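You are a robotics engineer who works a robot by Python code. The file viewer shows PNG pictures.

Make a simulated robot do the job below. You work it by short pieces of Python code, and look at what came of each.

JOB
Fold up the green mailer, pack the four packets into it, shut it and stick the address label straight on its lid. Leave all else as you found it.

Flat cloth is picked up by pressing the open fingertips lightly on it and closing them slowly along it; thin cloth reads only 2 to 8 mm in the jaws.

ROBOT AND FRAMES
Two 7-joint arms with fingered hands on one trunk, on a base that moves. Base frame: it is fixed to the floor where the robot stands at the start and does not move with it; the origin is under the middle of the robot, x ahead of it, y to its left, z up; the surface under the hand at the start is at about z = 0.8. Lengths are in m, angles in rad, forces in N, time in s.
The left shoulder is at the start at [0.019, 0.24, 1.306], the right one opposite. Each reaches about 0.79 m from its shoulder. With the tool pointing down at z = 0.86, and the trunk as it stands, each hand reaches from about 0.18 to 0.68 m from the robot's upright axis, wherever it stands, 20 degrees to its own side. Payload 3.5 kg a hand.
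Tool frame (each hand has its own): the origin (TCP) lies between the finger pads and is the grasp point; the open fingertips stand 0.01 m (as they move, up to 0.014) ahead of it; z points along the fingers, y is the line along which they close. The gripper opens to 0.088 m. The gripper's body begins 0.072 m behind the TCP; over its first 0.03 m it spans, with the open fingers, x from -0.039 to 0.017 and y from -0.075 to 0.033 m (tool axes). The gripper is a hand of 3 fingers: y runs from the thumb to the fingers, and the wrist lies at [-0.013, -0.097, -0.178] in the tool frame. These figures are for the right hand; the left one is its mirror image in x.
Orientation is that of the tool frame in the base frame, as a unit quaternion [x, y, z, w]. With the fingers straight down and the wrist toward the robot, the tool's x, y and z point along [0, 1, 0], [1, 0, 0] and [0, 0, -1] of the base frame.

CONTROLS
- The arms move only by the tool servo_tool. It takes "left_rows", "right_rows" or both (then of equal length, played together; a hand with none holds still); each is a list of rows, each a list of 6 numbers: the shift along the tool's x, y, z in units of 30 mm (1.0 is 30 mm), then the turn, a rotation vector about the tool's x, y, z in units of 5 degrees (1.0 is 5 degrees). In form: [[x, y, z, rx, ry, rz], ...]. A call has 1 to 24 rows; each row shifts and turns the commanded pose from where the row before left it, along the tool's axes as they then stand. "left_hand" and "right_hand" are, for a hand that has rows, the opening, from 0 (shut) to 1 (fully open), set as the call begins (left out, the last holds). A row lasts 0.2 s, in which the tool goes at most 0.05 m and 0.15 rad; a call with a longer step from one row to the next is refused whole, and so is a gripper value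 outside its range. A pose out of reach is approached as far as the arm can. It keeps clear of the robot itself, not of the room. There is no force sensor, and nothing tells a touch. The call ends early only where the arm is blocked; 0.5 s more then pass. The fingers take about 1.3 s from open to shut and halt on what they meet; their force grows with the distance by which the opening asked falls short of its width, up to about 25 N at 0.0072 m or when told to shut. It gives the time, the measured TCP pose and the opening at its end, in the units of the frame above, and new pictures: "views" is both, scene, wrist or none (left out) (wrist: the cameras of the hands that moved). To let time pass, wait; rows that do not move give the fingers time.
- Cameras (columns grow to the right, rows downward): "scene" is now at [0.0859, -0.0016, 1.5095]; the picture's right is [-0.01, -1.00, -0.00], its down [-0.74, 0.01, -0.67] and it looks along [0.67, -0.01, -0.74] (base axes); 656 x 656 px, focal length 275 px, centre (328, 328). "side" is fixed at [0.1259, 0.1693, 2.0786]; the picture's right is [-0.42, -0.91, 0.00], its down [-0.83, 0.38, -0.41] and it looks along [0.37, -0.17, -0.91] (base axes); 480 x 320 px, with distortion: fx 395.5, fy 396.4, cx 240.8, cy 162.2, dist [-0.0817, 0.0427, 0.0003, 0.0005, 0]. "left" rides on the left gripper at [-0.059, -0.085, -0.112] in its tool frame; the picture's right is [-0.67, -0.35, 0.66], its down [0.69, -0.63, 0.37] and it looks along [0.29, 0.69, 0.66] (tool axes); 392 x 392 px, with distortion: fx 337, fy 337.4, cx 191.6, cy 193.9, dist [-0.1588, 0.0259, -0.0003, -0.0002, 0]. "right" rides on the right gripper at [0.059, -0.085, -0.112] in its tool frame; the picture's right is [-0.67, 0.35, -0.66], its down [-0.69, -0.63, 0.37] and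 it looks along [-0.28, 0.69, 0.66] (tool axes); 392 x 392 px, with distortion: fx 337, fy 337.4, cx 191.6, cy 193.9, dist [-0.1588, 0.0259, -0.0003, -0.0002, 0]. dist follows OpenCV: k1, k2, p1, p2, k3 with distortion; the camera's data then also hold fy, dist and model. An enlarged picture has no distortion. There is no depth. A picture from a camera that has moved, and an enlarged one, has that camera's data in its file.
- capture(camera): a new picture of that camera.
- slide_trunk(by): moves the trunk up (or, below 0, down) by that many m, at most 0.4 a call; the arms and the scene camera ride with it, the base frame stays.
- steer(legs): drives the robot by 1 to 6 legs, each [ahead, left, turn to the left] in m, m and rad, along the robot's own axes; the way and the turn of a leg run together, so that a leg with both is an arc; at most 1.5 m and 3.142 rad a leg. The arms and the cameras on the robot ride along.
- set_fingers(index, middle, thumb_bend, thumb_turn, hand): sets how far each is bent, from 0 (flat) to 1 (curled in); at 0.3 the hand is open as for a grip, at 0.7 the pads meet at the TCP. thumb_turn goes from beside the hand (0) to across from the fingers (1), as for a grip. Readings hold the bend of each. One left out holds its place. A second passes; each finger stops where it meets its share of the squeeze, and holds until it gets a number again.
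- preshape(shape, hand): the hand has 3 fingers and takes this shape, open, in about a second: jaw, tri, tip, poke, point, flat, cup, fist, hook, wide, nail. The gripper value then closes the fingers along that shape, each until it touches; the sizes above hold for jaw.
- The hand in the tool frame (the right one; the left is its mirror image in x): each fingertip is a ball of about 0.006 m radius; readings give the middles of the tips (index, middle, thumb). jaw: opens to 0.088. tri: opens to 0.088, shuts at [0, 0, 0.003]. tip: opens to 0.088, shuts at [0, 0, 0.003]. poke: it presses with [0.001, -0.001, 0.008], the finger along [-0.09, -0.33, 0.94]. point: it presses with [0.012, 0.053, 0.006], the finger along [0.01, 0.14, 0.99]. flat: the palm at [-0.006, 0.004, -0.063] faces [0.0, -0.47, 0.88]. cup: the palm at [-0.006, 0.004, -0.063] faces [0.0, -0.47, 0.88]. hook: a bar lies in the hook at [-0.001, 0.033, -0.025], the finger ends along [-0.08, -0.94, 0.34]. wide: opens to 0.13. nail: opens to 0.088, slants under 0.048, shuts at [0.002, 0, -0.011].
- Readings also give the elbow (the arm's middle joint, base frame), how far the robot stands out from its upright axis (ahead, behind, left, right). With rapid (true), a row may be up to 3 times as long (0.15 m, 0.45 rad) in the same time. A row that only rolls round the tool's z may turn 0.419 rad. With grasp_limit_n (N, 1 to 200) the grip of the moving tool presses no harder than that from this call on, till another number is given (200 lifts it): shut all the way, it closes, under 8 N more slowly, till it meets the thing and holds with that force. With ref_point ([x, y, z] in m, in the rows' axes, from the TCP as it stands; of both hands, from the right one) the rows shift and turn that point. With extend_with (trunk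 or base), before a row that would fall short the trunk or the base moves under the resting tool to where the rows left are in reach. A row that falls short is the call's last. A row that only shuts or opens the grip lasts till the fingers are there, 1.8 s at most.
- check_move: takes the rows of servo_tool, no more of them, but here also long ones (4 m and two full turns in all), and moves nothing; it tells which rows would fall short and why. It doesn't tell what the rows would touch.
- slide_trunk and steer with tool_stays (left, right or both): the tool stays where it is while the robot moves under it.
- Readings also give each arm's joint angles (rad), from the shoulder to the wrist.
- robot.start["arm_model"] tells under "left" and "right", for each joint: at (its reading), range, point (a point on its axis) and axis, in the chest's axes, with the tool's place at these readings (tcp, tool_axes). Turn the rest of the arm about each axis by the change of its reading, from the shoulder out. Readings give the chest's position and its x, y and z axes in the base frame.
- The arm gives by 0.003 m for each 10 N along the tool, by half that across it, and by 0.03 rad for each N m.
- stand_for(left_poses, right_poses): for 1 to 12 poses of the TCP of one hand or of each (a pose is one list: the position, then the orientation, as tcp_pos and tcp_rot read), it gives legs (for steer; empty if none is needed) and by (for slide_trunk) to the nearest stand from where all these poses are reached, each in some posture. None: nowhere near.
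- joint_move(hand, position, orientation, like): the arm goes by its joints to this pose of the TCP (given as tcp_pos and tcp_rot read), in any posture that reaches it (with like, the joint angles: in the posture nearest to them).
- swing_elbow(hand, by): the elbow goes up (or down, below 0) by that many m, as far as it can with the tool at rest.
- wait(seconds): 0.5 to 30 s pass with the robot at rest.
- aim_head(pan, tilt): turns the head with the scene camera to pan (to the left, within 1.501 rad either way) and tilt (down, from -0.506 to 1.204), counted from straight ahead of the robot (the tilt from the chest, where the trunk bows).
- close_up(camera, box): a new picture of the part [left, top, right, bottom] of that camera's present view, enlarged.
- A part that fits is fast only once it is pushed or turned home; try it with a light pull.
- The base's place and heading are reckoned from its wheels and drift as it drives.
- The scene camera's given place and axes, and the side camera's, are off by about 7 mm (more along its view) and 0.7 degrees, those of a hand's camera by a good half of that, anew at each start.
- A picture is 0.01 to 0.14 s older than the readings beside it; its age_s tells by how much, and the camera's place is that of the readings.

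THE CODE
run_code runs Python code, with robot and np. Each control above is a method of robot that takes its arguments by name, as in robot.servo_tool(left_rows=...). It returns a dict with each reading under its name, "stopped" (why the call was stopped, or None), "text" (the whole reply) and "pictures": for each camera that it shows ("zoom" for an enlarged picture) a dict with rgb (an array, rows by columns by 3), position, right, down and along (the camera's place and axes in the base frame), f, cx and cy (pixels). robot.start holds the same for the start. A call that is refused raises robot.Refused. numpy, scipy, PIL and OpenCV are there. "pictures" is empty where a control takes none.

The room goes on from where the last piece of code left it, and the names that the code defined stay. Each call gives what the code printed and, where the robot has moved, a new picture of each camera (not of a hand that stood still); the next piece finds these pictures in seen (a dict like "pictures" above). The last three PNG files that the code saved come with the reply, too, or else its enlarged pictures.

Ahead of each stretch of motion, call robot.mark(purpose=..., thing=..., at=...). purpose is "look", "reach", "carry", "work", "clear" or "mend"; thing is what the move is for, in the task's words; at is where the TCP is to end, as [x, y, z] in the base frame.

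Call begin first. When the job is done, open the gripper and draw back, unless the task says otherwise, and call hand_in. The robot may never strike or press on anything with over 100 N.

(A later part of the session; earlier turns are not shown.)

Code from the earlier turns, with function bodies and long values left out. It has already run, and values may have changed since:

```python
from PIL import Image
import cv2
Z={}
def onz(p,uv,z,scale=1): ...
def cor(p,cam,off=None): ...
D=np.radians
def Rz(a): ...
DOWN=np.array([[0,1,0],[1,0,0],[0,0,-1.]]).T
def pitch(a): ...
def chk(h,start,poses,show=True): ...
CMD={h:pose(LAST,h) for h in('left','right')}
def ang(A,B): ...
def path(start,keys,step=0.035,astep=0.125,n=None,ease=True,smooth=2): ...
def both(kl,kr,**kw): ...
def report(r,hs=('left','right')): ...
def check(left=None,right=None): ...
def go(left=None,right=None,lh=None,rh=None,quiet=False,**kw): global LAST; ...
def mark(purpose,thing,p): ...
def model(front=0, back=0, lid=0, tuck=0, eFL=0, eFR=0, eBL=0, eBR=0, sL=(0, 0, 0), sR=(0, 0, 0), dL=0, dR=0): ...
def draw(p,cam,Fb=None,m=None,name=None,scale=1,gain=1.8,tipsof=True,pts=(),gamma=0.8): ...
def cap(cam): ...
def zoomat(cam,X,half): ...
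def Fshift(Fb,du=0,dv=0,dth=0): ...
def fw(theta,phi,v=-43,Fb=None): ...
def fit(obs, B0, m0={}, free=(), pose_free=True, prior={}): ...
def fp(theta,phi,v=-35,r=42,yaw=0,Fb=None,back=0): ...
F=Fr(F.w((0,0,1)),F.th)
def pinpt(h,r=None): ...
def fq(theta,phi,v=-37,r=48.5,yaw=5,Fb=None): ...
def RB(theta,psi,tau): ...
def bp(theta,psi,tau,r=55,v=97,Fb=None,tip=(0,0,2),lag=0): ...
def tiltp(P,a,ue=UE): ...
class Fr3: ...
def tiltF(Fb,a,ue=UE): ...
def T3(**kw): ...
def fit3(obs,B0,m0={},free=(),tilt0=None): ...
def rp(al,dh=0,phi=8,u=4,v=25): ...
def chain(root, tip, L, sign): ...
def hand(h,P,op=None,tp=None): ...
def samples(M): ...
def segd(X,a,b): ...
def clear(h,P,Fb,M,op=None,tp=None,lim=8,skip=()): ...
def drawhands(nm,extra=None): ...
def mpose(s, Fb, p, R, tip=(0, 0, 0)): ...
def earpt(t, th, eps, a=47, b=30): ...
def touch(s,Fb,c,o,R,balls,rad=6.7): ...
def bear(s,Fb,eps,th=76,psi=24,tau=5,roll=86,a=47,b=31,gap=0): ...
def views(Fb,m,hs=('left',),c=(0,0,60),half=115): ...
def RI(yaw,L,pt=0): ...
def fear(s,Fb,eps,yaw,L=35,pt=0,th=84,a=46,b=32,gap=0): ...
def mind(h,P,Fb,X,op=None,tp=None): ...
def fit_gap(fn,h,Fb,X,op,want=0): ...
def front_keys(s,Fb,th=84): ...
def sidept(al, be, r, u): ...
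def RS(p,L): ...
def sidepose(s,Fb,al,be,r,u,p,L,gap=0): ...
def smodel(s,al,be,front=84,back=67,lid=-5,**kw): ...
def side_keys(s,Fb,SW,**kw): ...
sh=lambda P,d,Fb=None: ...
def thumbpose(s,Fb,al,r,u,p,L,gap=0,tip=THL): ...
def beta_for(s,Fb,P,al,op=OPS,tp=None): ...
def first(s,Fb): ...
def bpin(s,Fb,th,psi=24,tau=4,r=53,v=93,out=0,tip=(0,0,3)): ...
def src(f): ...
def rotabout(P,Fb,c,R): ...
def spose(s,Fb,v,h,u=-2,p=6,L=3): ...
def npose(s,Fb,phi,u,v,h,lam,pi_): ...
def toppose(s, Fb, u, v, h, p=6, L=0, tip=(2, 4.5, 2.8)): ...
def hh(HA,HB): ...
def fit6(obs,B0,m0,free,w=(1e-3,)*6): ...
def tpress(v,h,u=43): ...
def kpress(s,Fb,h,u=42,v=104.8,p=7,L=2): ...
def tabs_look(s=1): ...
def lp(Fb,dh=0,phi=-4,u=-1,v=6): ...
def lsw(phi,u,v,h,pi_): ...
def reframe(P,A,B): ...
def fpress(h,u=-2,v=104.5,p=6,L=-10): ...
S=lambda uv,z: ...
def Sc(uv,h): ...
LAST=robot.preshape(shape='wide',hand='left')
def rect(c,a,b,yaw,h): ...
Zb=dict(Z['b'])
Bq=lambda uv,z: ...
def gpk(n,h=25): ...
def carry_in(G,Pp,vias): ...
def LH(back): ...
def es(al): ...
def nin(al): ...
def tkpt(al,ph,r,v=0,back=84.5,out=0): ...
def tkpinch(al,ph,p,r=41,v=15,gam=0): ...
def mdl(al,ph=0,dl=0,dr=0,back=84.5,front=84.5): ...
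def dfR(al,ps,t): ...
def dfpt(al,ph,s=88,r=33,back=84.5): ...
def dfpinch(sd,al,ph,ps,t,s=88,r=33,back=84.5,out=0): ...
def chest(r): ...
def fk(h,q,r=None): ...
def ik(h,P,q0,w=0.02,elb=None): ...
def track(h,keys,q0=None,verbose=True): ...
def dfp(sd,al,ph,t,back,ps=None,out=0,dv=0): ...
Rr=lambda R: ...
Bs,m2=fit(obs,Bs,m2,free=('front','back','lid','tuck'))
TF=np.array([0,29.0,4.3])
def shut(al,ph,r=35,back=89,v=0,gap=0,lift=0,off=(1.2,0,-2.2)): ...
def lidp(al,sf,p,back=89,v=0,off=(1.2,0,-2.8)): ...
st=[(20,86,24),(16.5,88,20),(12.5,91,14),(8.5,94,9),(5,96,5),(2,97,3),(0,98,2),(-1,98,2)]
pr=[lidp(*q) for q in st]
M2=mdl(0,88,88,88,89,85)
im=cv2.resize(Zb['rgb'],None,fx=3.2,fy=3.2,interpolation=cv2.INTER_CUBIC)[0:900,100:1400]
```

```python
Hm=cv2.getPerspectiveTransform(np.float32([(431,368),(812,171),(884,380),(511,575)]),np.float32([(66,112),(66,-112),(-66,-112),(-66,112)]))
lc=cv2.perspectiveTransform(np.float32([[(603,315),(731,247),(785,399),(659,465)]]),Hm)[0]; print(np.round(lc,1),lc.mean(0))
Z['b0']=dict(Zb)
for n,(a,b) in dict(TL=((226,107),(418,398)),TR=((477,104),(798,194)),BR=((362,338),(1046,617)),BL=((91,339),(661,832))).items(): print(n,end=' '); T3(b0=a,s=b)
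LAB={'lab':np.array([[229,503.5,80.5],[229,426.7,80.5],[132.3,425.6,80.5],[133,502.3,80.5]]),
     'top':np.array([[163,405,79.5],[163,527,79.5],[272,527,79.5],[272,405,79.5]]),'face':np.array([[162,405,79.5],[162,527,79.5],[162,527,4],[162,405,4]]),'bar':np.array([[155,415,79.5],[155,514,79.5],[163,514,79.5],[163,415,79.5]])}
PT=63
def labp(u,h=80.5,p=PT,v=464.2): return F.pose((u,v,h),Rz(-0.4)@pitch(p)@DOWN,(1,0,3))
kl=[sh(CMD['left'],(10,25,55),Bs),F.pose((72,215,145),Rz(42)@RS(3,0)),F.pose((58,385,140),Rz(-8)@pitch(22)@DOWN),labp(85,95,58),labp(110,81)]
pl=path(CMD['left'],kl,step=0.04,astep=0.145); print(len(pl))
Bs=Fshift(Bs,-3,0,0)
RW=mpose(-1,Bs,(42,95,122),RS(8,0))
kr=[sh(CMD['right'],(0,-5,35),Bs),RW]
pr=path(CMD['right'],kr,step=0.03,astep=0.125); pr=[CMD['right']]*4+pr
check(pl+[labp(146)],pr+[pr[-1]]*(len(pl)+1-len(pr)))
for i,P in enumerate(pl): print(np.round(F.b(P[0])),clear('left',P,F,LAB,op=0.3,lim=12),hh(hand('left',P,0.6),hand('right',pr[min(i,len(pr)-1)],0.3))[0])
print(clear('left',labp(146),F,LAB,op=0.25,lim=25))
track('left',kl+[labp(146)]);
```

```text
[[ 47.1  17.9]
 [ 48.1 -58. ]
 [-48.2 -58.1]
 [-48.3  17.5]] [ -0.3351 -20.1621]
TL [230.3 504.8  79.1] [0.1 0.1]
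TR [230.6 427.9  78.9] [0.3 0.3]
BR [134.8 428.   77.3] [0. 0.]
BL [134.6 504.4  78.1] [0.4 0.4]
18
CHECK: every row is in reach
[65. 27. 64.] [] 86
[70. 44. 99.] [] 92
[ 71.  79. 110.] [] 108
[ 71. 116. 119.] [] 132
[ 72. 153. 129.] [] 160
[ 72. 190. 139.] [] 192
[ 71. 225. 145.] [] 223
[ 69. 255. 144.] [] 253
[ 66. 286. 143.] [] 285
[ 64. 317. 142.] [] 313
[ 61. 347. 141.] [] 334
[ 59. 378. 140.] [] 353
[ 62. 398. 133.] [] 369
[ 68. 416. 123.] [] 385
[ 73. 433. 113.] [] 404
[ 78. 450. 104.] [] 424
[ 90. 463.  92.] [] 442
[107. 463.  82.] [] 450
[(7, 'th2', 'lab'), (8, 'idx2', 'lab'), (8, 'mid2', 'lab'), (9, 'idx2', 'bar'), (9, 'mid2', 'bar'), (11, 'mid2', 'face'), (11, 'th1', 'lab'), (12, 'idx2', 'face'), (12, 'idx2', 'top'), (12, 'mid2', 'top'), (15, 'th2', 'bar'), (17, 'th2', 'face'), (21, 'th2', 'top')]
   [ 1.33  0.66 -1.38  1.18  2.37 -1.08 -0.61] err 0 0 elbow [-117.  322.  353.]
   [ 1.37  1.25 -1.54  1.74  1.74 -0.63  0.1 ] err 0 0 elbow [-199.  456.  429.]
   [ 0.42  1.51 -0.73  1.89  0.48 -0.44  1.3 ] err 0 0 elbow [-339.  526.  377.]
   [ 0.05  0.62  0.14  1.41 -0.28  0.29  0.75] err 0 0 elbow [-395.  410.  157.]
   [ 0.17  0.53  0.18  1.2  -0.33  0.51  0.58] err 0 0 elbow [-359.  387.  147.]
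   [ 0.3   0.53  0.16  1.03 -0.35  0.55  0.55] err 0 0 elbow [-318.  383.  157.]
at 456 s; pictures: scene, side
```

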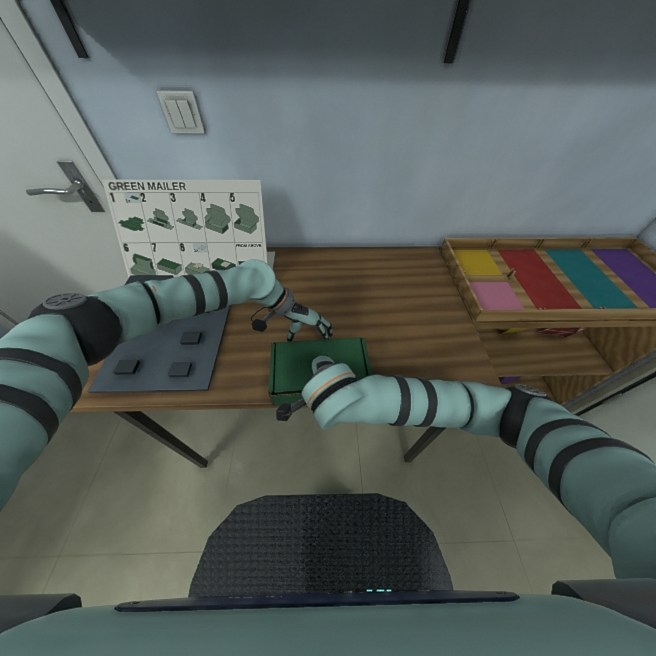

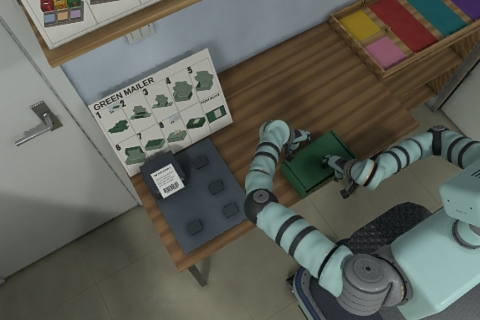

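```python
PLc=Bs.pose((-28,-20,98),pitch(68)@DOWN,(1,0,3))
back_=[labp(146),labp(100,100),F.pose((40,380,135),pitch(66)@DOWN),F.pose((-20,200,140),pitch(68)@DOWN),sh(PLc,(0,0,35)),PLc]
check(path(CMD['left'],kl+back_,step=0.06,astep=0.3),None)
q=track('left',kl+back_)
kl2=[kl[0],F.pose((60,170,150),Rz(60)@RS(0,0)),F.pose((50,270,150),Rz(-5)@pitch(10)@DOWN),F.pose((60,370,130),pitch(45)@DOWN),labp(85,92,60),labp(110,81)]
check(path(CMD['left'],kl2+back_,step=0.06,astep=0.3),None)
q=track('left',kl2+back_)
```

```text
CHECK: left hand would fall short: row 19 (row 19: the arm would meet the robot's body; short by 0.008 m and 0.0 rad; another posture of the arm reaches the last pose; with extend_with the robot looks for a place from which the rows are in reach)
   [ 1.33  0.66 -1.38  1.18  2.37 -1.08 -0.61] err 0 0 elbow [-117.  322.  353.]
   [ 1.37  1.25 -1.54  1.74  1.74 -0.63  0.1 ] err 0 0 elbow [-199.  456.  429.]
   [ 0.42  1.51 -0.73  1.89  0.48 -0.44  1.3 ] err 0 0 elbow [-339.  526.  377.]
   [ 0.05  0.62  0.14  1.41 -0.28  0.29  0.75] err 0 0 elbow [-395.  410.  157.]
   [ 0.17  0.53  0.18  1.2  -0.33  0.51  0.58] err 0 0 elbow [-359.  387.  147.]
   [ 0.3   0.53  0.16  1.03 -0.35  0.55  0.55] err 0 0 elbow [-318.  383.  157.]
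   [ 0.11  0.56  0.18  1.31 -0.3   0.43  0.64] err 0 0 elbow [-375.  395.  149.]
   [-0.1   0.37  0.19  1.78 -0.3   0.22  0.61] err 0 0 elbow [-446.  348.  123.]
   [-0.31 -0.11 -0.08  2.06 -0.52  0.19  0.33] err 0 0 elbow [-508.  199.  114.]
   [-0.34 -0.39 -0.63  1.7   0.32  0.64 -1.23] err 0 0 elbow [-502.  102.  141.]
   [-0.28 -0.35 -0.6   1.58  0.3   0.75 -1.2 ] err 0 0 elbow [-490.  114.  132.]
CHECK: left hand would fall short: row 20 (row 20: the arm would meet the robot's body; short by 0.058 m and 0.0 rad; another posture of the arm reaches the last pose; with extend_with the robot looks for a place from which the rows are in reach)
   [ 1.33  0.66 -1.38  1.18  2.37 -1.08 -0.61] err 0 0 elbow [-117.  322.  353.]
   [ 1.39  1.18 -1.51  1.89  1.28 -0.81  0.97] err 0 0 elbow [-184.  442.  425.]
   [ 1.13  1.41 -1.36  2.08  0.8  -0.95  1.61] err 0 0 elbow [-252.  493.  415.]
   [ 0.53  1.44 -1.12  1.94 -0.55 -0.95  2.52] err 0 0 elbow [-323.  519.  356.]
   [ 0.15  1.07 -0.52  1.42 -1.52 -0.71  2.99] err 1 2 elbow [-369.  488.  245.]
   [ 0.23  0.98 -0.54  1.3  -1.57 -0.72  2.99] err 2 5 elbow [-347.  471.  227.]
   [ 0.36  0.94 -0.6   1.17 -1.57 -0.68  2.99] err 3 6 elbow [-314.  458.  225.]
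   [ 0.18  1.02 -0.49  1.38 -1.57 -0.7   2.99] err 1 4 elbow [-360.  480.  235.]
   [-0.04  0.99 -0.4   1.78 -1.41 -0.79  2.69] err 0 0 elbow [-414.  479.  225.]
   [-0.06  0.65 -0.63  2.08 -1.29 -0.95  2.12] err 0 0 elbow [-434.  403.  151.]
   [ 0.09  0.01 -0.97  1.72 -1.45 -1.22  1.9 ] err 0 0 elbow [-402.  213.  100.]
   [ 0.09  0.02 -0.97  1.6  -1.5  -1.26  2.05] err 0 0 elbow [-401.  213.  100.]
at 456 s; pictures: scene, side
```

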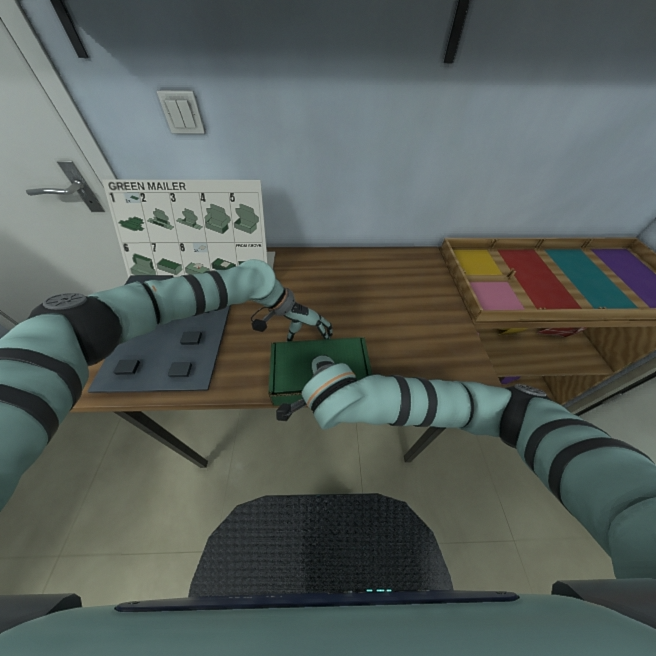

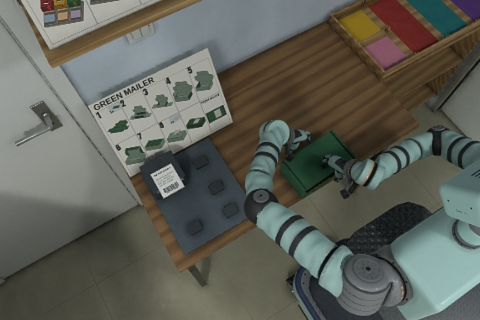

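```python
def labp(u,h=80.5,p=63,v=464.2,ps=-20): return F.pose((u,v,h),Rz(ps)@pitch(p)@DOWN,(1,0,3))
def plc(ps,tau=22,dh=0): return Bs.pose((48-82*np.cos(D(tau)),-20,66.5+82*np.sin(D(tau))+dh),pitch(-tau)@Rz(ps)@pitch(90)@DOWN,(1,0,3))
for ps in (-12,-22,-32):
    k1=[kl[0],F.pose((68,200,148),Rz(40)@RS(3,0)),F.pose((58,375,140),Rz(ps-8)@pitch(22)@DOWN),labp(85,95,58,ps=ps),labp(110,81,ps=ps)]
    b1=[labp(146,ps=ps),labp(100,100,ps=ps),(F.w((45,380,145)),labp(0,ps=ps)[1]),(F.w((0,200,155)),plc(ps)[1]),plc(ps,dh=35),plc(ps)]
    print('ps',ps); check(path(CMD['left'],k1+b1,step=0.06,astep=0.3),None); q=track('left',k1+b1,verbose=(ps==-22))
```

```text
ps -12
CHECK: every row is in reach
ps -22
CHECK: left hand would fall short: row 20, 21, 22 (row 20: the arm would meet the robot's body; short by 0.048 m and 0.0 rad; another posture of the arm reaches the last pose; with extend_with the robot looks for a place from which the rows are in reach)
   [ 1.33  0.66 -1.38  1.18  2.37 -1.08 -0.61] err 0 0 elbow [-117.  322.  353.]
   [ 1.38  1.23 -1.54  1.76  1.73 -0.64  0.11] err 0 0 elbow [-195.  452.  429.]
   [ 0.48  1.49 -0.76  1.7   2.28 -0.28 -0.76] err 0 0 elbow [-331.  524.  376.]
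   [ 0.2   0.7   0.2   1.07  2.77 -0.96 -1.63] err 0 0 elbow [-350.  427.  179.]
   [ 0.37  0.63  0.24  0.77  2.85 -1.17 -1.72] err 0 0 elbow [-301.  407.  181.]
   [ 0.6   0.64  0.25  0.4   2.85 -1.33 -1.76] err 0 0 elbow [-240.  398.  214.]
   [ 0.29  0.64  0.26  0.93  2.81 -1.09 -1.67] err 0 0 elbow [-324.  413.  175.]
   [-0.03  0.6   0.2   1.6   2.63 -0.64 -1.64] err 0 0 elbow [-419.  408.  154.]
   [-0.19  0.16 -0.04  2.01  2.37 -0.27 -1.88] err 0 0 elbow [-475.  281.  108.]
   [-0.39 -0.39 -0.44  1.82  2.52 -0.39 -2.66] err 0 0 elbow [-512.  105.  143.]
   [-0.36 -0.39 -0.38  1.7   2.65 -0.52 -2.72] err 0 0 elbow [-505.  107.  140.]
ps -32
CHECK: left hand would fall short: row 11, 20, 21, 22 (row 11: joint 5 at its end (1 is at the shoulder); short by 0.021 m and 0.017 rad; another posture of the arm reaches the last pose; with extend_with the robot looks for a place from which the rows are in reach)
at 456 s; pictures: scene, side
```

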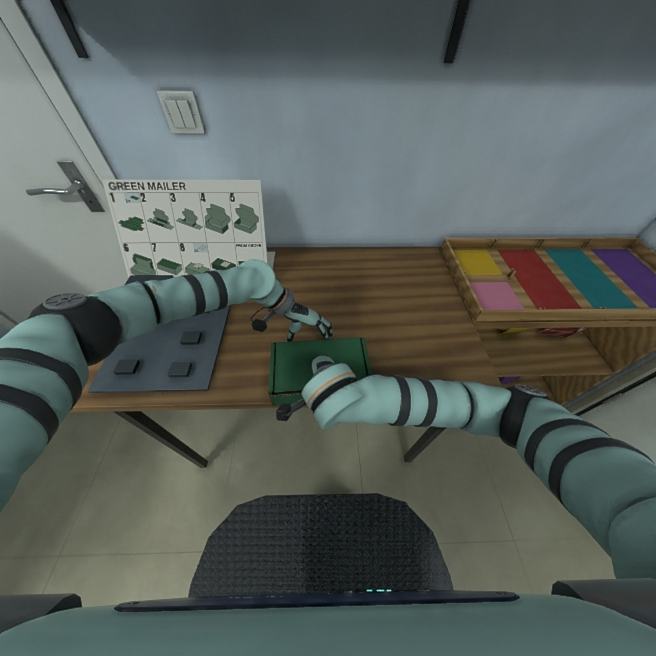

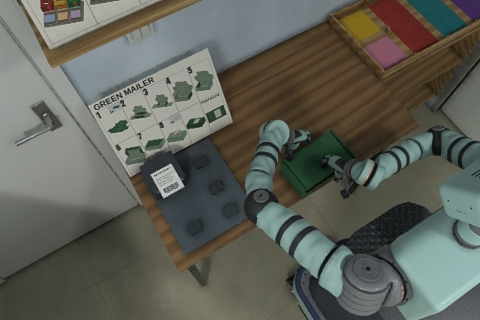

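```python
for ps in (-10,-16,-22):
  for pm in (30,42):
    k1=[kl[0],F.pose((68,200,148),Rz(40)@RS(3,0)),F.pose((58,375,140),Rz(ps-8)@pitch(22)@DOWN),labp(85,95,58,ps=ps),labp(110,81,ps=ps)]
    b1=[labp(146,ps=ps),labp(85,105,58,ps=ps),F.pose((45,380,175),Rz(ps)@pitch(pm)@DOWN),F.pose((5,170,180),Rz(ps)@pitch(pm+3)@DOWN),plc(ps,30,dh=35),plc(ps)]
    print('ps',ps,pm); check(path(CMD['left'],k1+b1,step=0.06,astep=0.3),None); q=track('left',k1+b1,verbose=(ps==-16 and pm==30)); print('    end',np.round(q,2))
```

```text
ps -10 30
CHECK: left hand would fall short: row 20, 21, 22 (row 20: the arm would meet the other arm; short by 0.048 m and 0.122 rad; another posture of the arm reaches the last pose; with extend_with the robot looks for a place from which the rows are in reach)
    end [ 0.18  0.17 -1.06  1.68 -1.37 -1.24  2.14]
ps -10 42
CHECK: left hand would fall short: row 20, 21, 22 (row 20: the arm would meet the other arm; short by 0.047 m and 0.052 rad; another posture of the arm reaches the last pose; with extend_with the robot looks for a place from which the rows are in reach)
    end [-0.04  0.01 -0.83  1.67 -1.8  -0.9   2.15]
ps -16 30
CHECK: left hand would fall short: row 20, 21, 22 (row 20: the arm would meet the other arm; short by 0.033 m and 0.087 rad; another posture of the arm reaches the last pose; with extend_with the robot looks for a place from which the rows are in reach)
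   [ 1.33  0.66 -1.38  1.18  2.37 -1.08 -0.61] err 0 0 elbow [-117.  322.  353.]
   [ 1.38  1.23 -1.54  1.76  1.73 -0.64  0.11] err 0 0 elbow [-195.  452.  429.]
   [ 1.03  1.61 -1.5   1.78  1.45  0.09  0.09] err 0 0 elbow [-305.  516.  434.]
   [ 0.66  1.3  -1.43  1.21  1.06  1.17 -0.11] err 0 0 elbow [-293.  502.  327.]
   [ 0.68  1.13 -1.44  0.95  0.97  1.3  -0.05] err 0 0 elbow [-270.  476.  289.]
   [ 0.76  1.   -1.47  0.7   0.94  1.28  0.08] err 0 0 elbow [-241.  448.  272.]
   [ 0.68  1.33 -1.45  1.25  1.08  1.17 -0.11] err 0 0 elbow [-294.  505.  336.]
   [ 1.09  1.72 -1.6   1.96  2.1   0.37 -0.64] err 0 0 elbow [-329.  520.  457.]
   [ 1.31  1.32 -1.75  2.37  2.51  1.24 -1.55] err 0 0 elbow [-221.  473.  420.]
   [ 0.87  0.43 -1.61  1.96  1.49  2.04 -1.99] err 0 0 elbow [-189.  298.  204.]
   [ 0.8   0.36 -1.7   1.71  1.28  2.05 -1.85] err 0 0 elbow [-207.  284.  183.]
    end [ 0.8   0.36 -1.7   1.71  1.28  2.05 -1.85]
ps -16 42
CHECK: left hand would fall short: row 20, 21, 22 (row 20: the arm would meet the other arm; short by 0.029 m and 0.052 rad; another posture of the arm reaches the last pose; with extend_with the robot looks for a place from which the rows are in reach)
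    end [ 0.65  0.37 -1.54  1.71  1.26  1.83 -1.79]
ps -22 30
CHECK: left hand would fall short: row 20, 21, 22 (row 20: the arm would meet the other arm; short by 0.012 m and 0.035 rad; another posture of the arm reaches the last pose; with extend_with the robot looks for a place from which the rows are in reach)
    end [ 0.41  0.38 -1.28  1.73  1.22  1.36 -1.54]
ps -22 42
CHECK: left hand would fall short: row 20 (row 20: the arm would meet the other arm; short by 0.005 m and 0.017 rad; another posture of the arm reaches the last pose; with extend_with the robot looks for a place from which the rows are in reach)
    end [ 0.24  0.31 -1.09  1.73  1.14  1.11 -1.44]
at 456 s; pictures: scene, side
```

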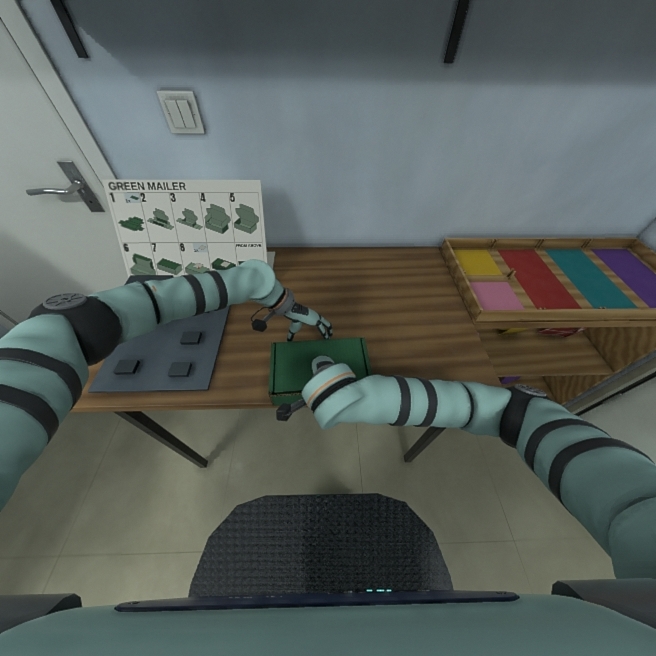

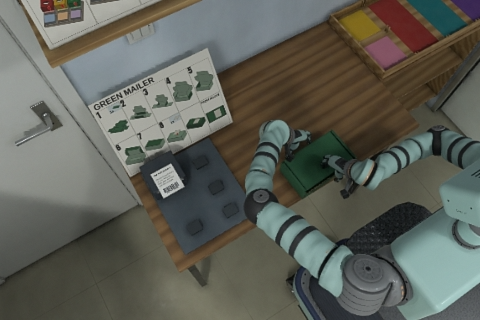

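```python
ps=-12
k1=[kl[0],F.pose((68,200,148),Rz(40)@RS(3,0)),F.pose((58,375,140),Rz(ps-8)@pitch(22)@DOWN),labp(85,95,58,ps=ps),labp(110,80,ps=ps)]
for pm in (40,52):
    b1=[labp(146,ps=ps),labp(85,105,58,ps=ps),F.pose((45,380,170),Rz(ps)@pitch(pm)@DOWN),F.pose((5,170,175),Rz(ps)@pitch(pm+3)@DOWN),plc(ps,30,dh=35),plc(ps)]
    pa=path(CMD['left'],k1+b1,step=0.06,astep=0.3); pb=[CMD['right']]+path(CMD['right'],kr,step=0.06,astep=0.3); pb+=[pb[-1]]*(len(pa)-len(pb))
    check(pa,pb)
print(clear('left',labp(146,ps=ps),F,LAB,op=0.25,lim=30)); print(clear('left',plc(ps),Bs,mdl(0,88,88,88,89,85),op=0,lim=25))
track('right',kr);
```

```text
CHECK: every row is in reach
CHECK: every row is in reach
[(7, 'th2', 'lab'), (8, 'idx2', 'lab'), (8, 'mid2', 'lab'), (9, 'mid2', 'bar'), (10, 'idx2', 'bar'), (11, 'mid2', 'face'), (11, 'mid2', 'top'), (11, 'th1', 'lab'), (12, 'idx2', 'face'), (13, 'idx2', 'top'), (15, 'th2', 'bar'), (17, 'th2', 'face'), (21, 'th2', 'top'), (26, 'idx1', 'lab'), (26, 'th0', 'lab'), (27, 'mid1', 'lab'), (28, 'idx1', 'bar'), (28, 'mid1', 'bar'), (29, 'mid1', 'face'), (29, 'th1', 'bar'), (30, 'mid1', 'top')]
[(10, 'th0', 'front'), (14, 'th0', 'lid'), (14, 'th0', 'tuck'), (15, 'th1', 'front'), (15, 'th1', 'lid'), (15, 'th1', 'tuck'), (17, 'th2', 'lid'), (19, 'th2', 'tuck')]
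   [ 0.84  0.41 -1.09  2.12  1.03 -2.27  2.17] err 0 0 elbow [-192. -312.  206.]
   [ 1.02  0.82 -0.95  1.63  1.92 -1.22 -0.52] err 0 0 elbow [-174. -407.  303.]
at 456 s; pictures: scene, side
```

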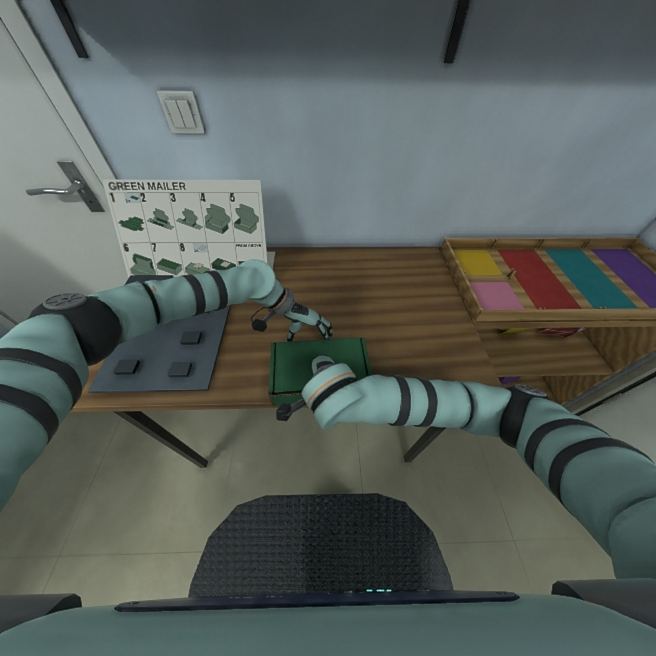

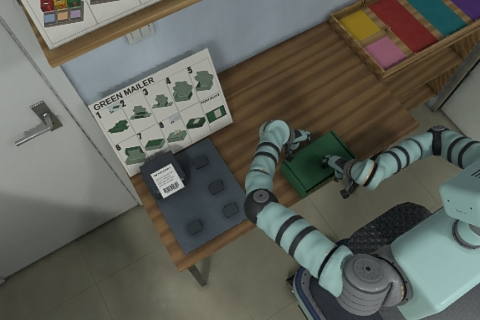

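```python
pl=path(CMD['left'],k1,step=0.04,astep=0.145)
R1=sh(CMD['right'],(0,0,16),Bs)
pr=[CMD['right']]*(len(pl)-6)+path(CMD['right'],[R1],step=0.004)[:6]; pr+=[R1]*(len(pl)-len(pr)); pr[-1]=R1
mark('reach','address label',labp(146,ps=ps))
go(pl,pr,lh=0.24,grasp_limit_n=200)
print(np.round(LAST['left_joint angles'],2))
draw(cap('left'),'left',F,LAB,'a',2.5,1.8)
draw(zoomat('side',Bs.w((0,0,70)),42),'side',None,None,'s',2.5,gain=2.2,tipsof=False)
draw(cap('right'),'right',Bs,mdl(0,88,88,88,89,85),'c',2.5,2.2)
```

```text
left tcp [107.1 463.8  82.3] err [-0.1 -0.   0.9] rot [-0.2 -0.1 -0.1] w 0.0317 tips [[118.1, 456.2, 99.3], [121.6, 470.0, 101.2], [99.3, 465.8, 62.3]] elb [-337.  448.  208.]
right tcp [-73.6 -10.7  89.3] err [0.8 0.9 1.4] rot [ 0.2 -0.4 -0. ] w 0.0453 tips [[-44.9, -4.0, 87.6], [-44.4, -18.2, 87.2], [-102.9, -12.4, 85.2]] elb [-195. -310.  202.]
[ 0.25  0.86 -0.3   1.02  0.15  0.81  0.36]
at 461 s; pictures: scene, right, left, side, a.png, s.png, c.png
```

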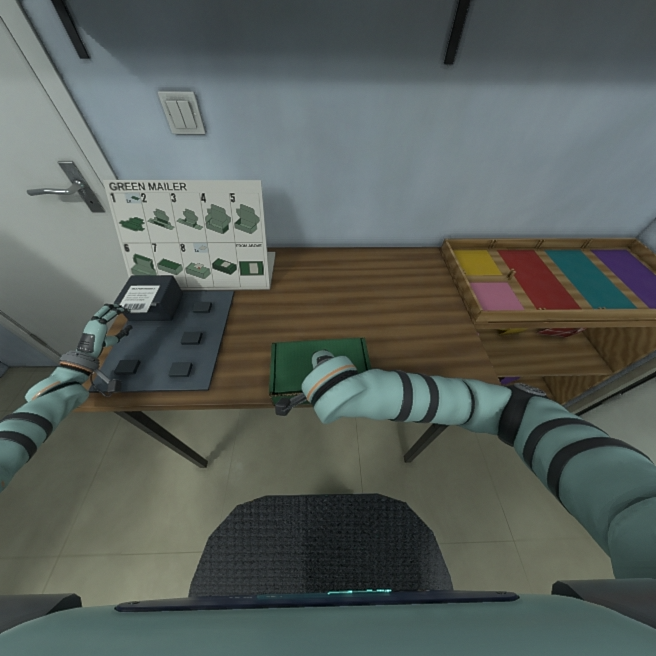

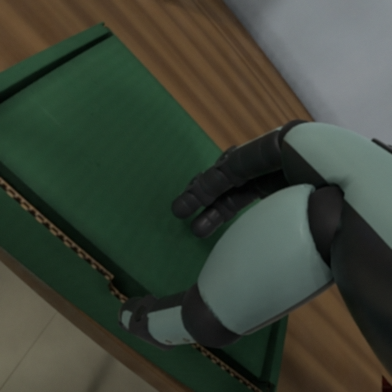

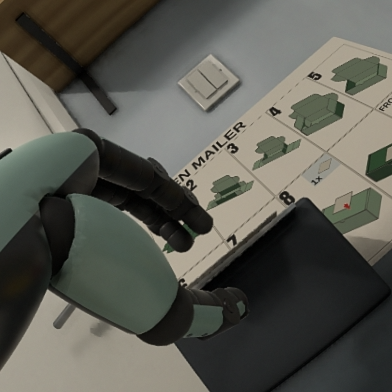

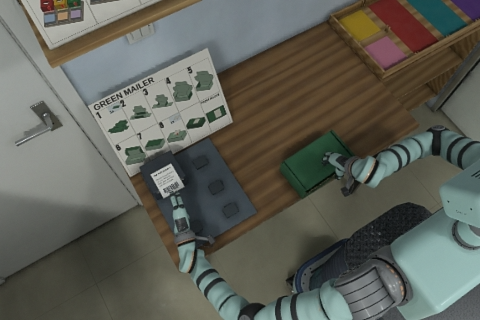

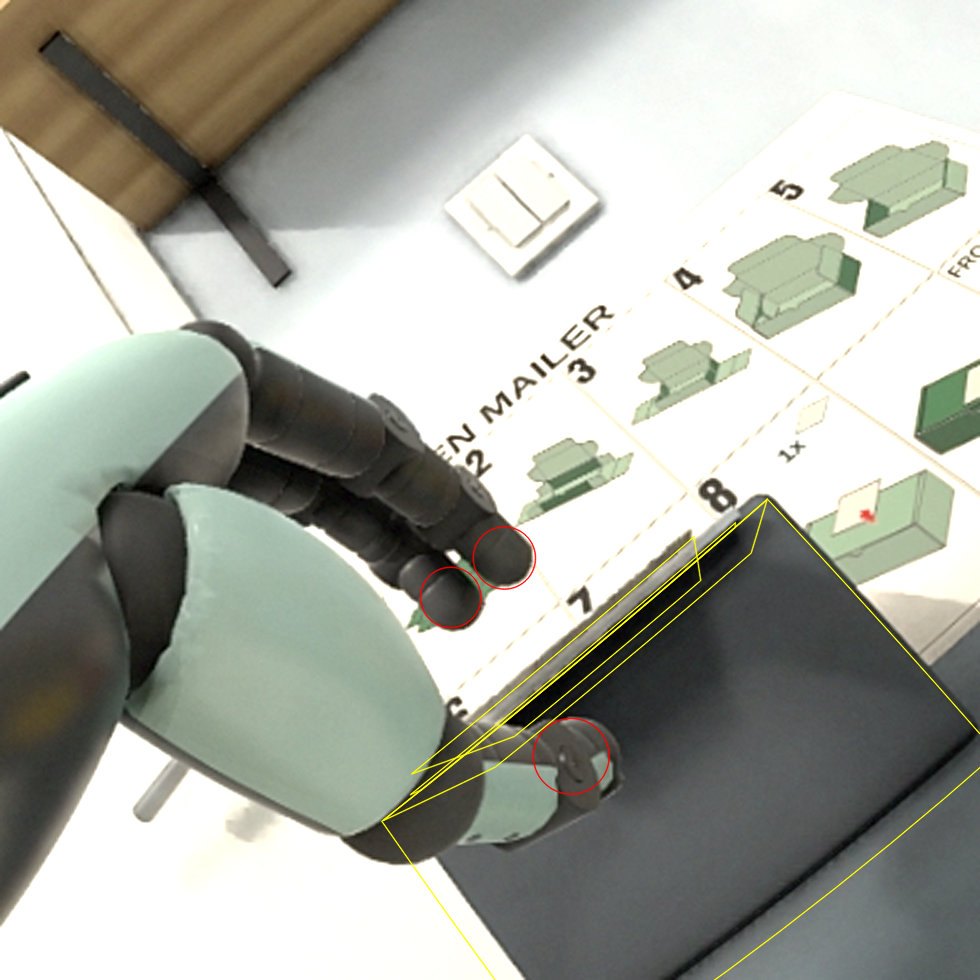

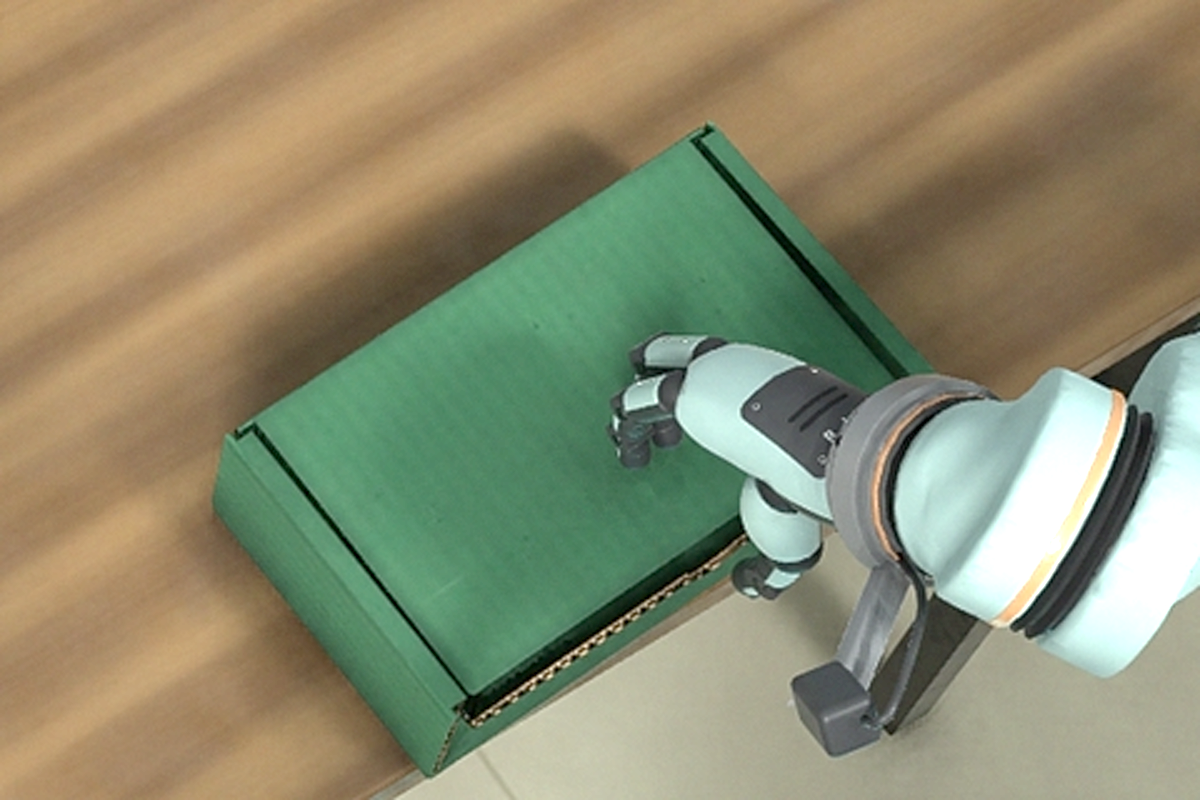

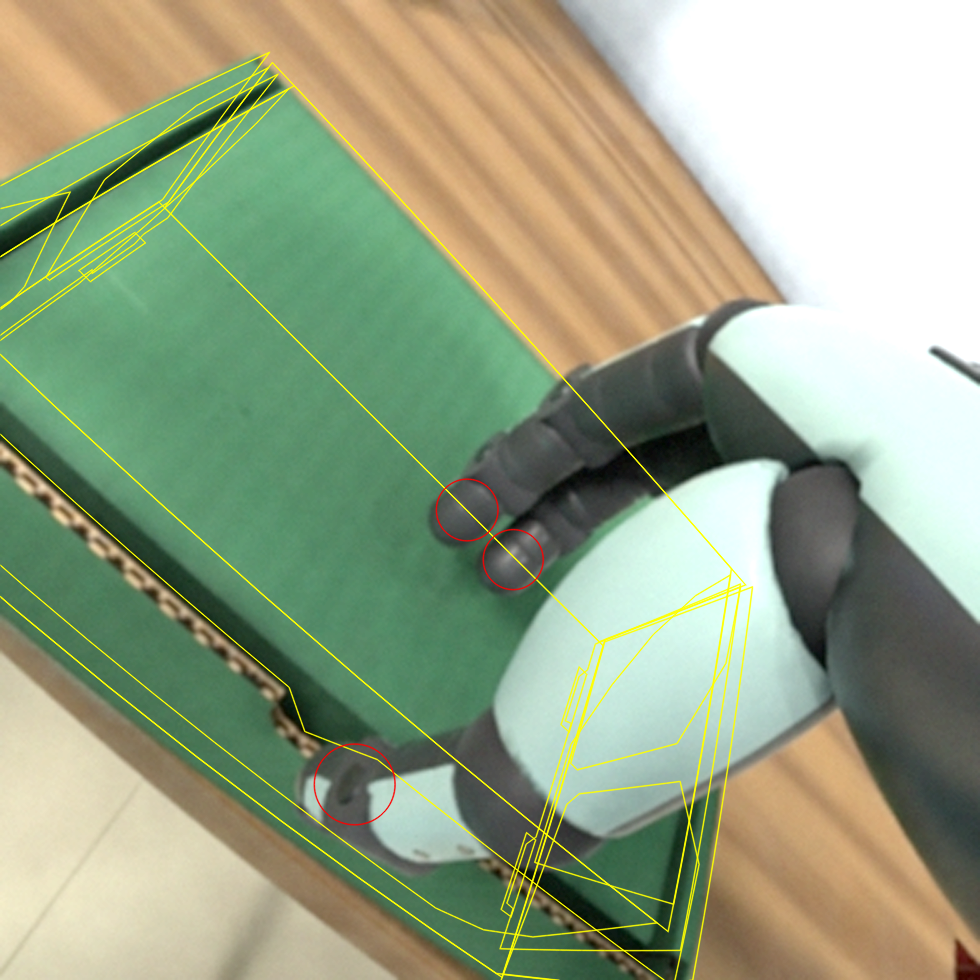

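```python
GL=labp(145.5,79.8,ps=ps)
pl=path(CMD['left'],[GL],step=0.008); pr=path(CMD['right'],[sh(CMD['right'],(8,-10,18),Bs),RW],step=0.03,astep=0.14)
pl=path(CMD['left'],[GL],n=len(pr))
go(pl,pr,rh=0.0)
print(np.round(LAST['left_joint angles'],2))
draw(zoomat('left',F.w((145,464,80)),80),'left',F,LAB,'a',2.5,2.2)
draw(zoomat('scene',F.w((160,464,80)),26),'scene',F,LAB,'b',1.6,gain=1.5)
draw(zoomat('scene',Bs.w((-10,0,60)),66),'scene',None,None,'c',1.6,gain=2.0,tipsof=False)
```

```text
left tcp [142.1 463.7  80.9] err [-0.6 -0.1 -0.3] rot [-0.1  0.  -0.1] w 0.0317 tips [[153.1, 456.1, 97.8], [156.6, 469.9, 99.8], [134.2, 465.7, 60.9]] elb [-293.  434.  210.]
right tcp [  30.  -101.4  124. ] err [-0.3 -0.1  2. ] rot [-0.1 -0.3  0.1] w 0.0 tips [[25.7, -104.3, 121.4], [38.8, -101.4, 123.8], [30.8, -100.9, 123.8]] elb [-164. -414.  337.]
[ 0.4   0.82 -0.37  0.83  0.1   0.87  0.39]
at 464 s; pictures: scene, right, left, side, a.png, b.png, c.png
```

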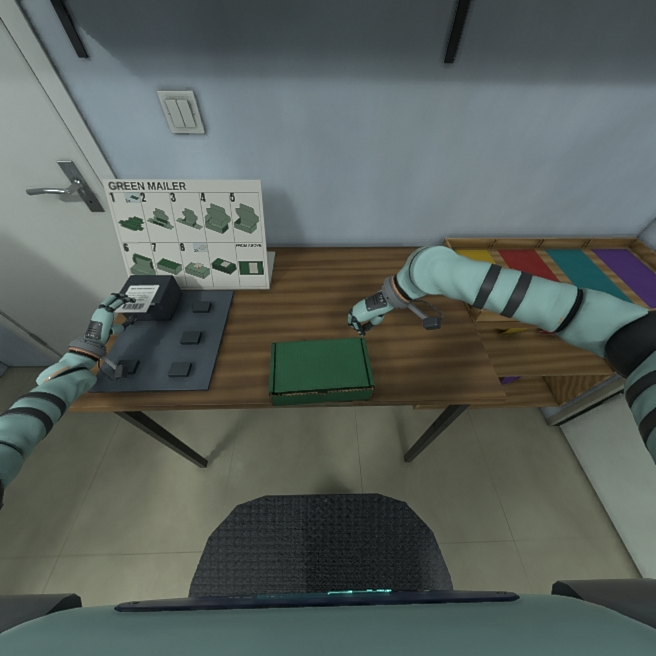

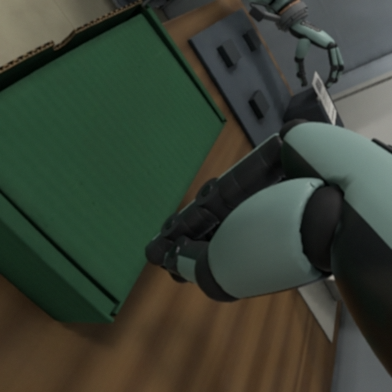

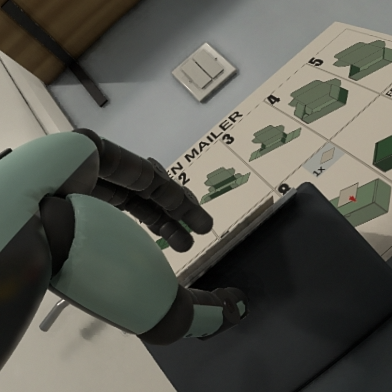

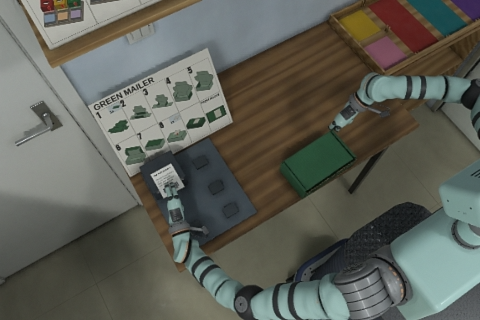

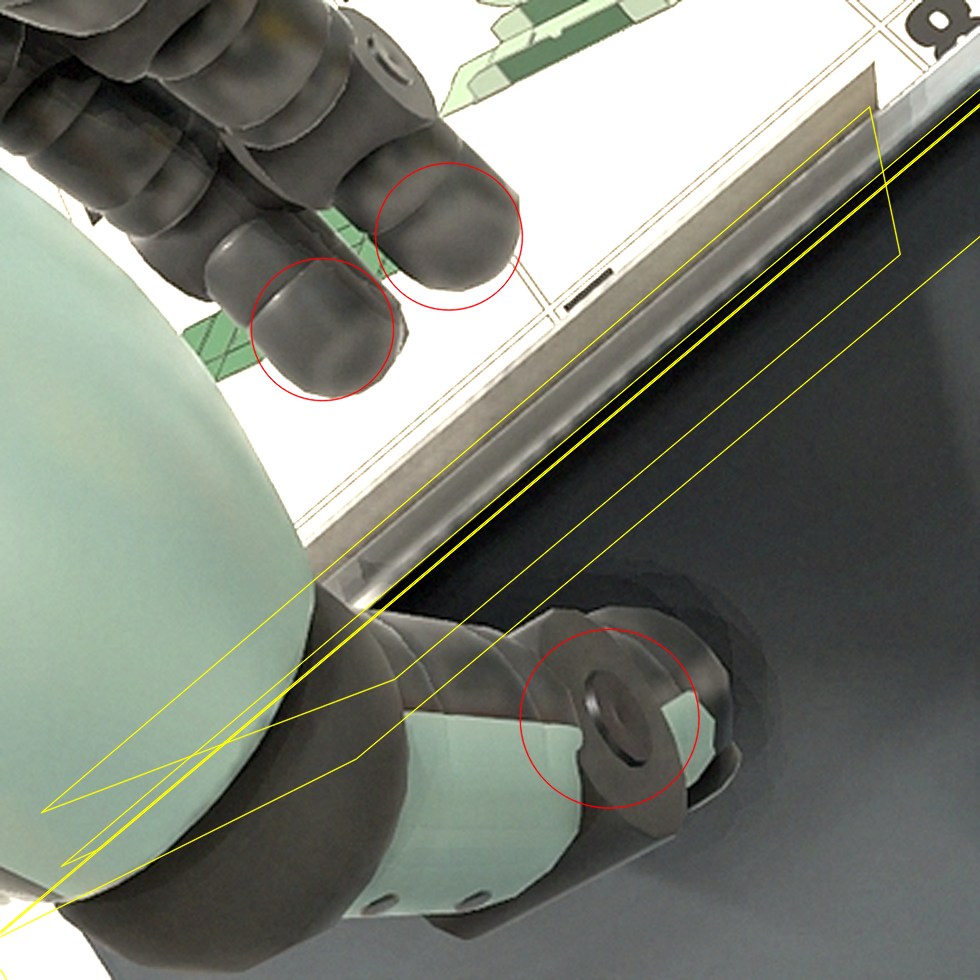

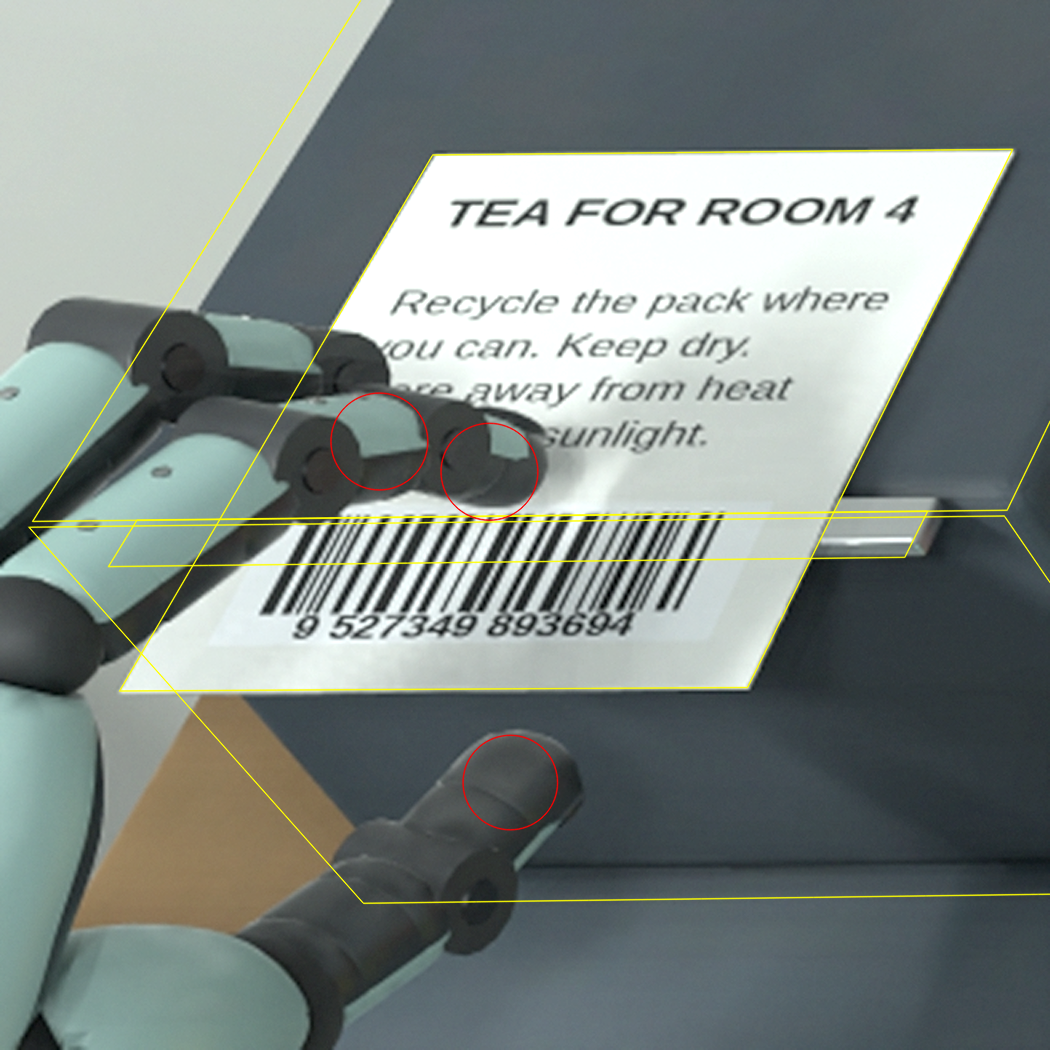

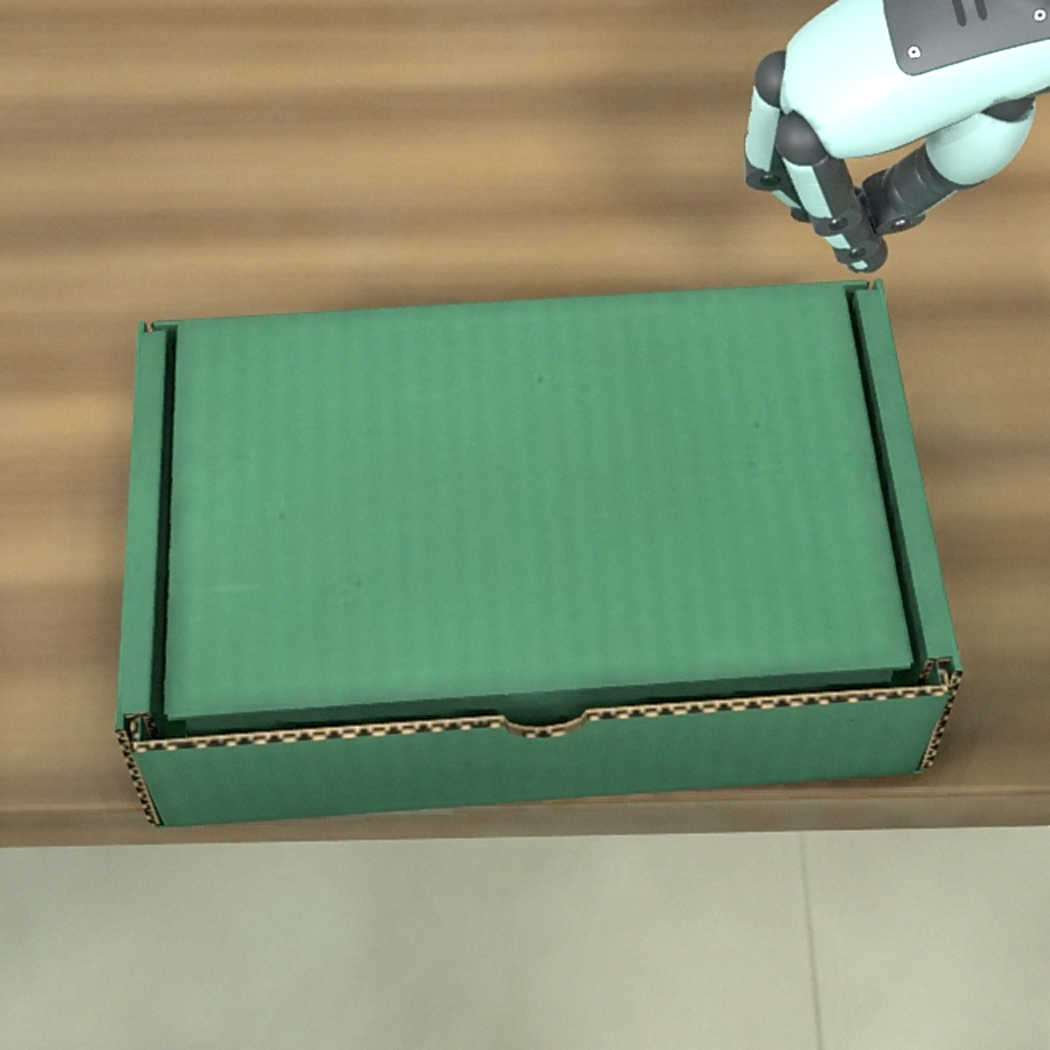

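```python
Zbox=dict(Z['c'])
GL=labp(147,83.8,ps=ps)
go([GL],None,lh=0.14,quiet=True)
r=go([GL],None,lh=0.0,grasp_limit_n=14)
draw(zoomat('left',F.w((145,464,80)),100),'left',F,{'l':LAB['lab']},'a',2.5,2.2)
draw(zoomat('scene',F.w((160,464,80)),26),'scene',F,{'l':LAB['lab']},'b',1.6,gain=1.5)
draw(zoomat('right',F.w((165,464,80)),28),'right',F,{'l':LAB['lab']},'c',2.5,1.8)
```

```text
left tcp [142.5 462.4  86.9] err [-1.7 -1.4  1.7] rot [-0.2 -0.3 -0.1] w 0.0006 tips [[146.0, 456.9, 88.3], [149.1, 470.0, 88.7], [141.0, 462.2, 80.2]] elb [-302.  437.  214.]
at 466 s; pictures: scene, left, side, a.png, b.png, c.png
```

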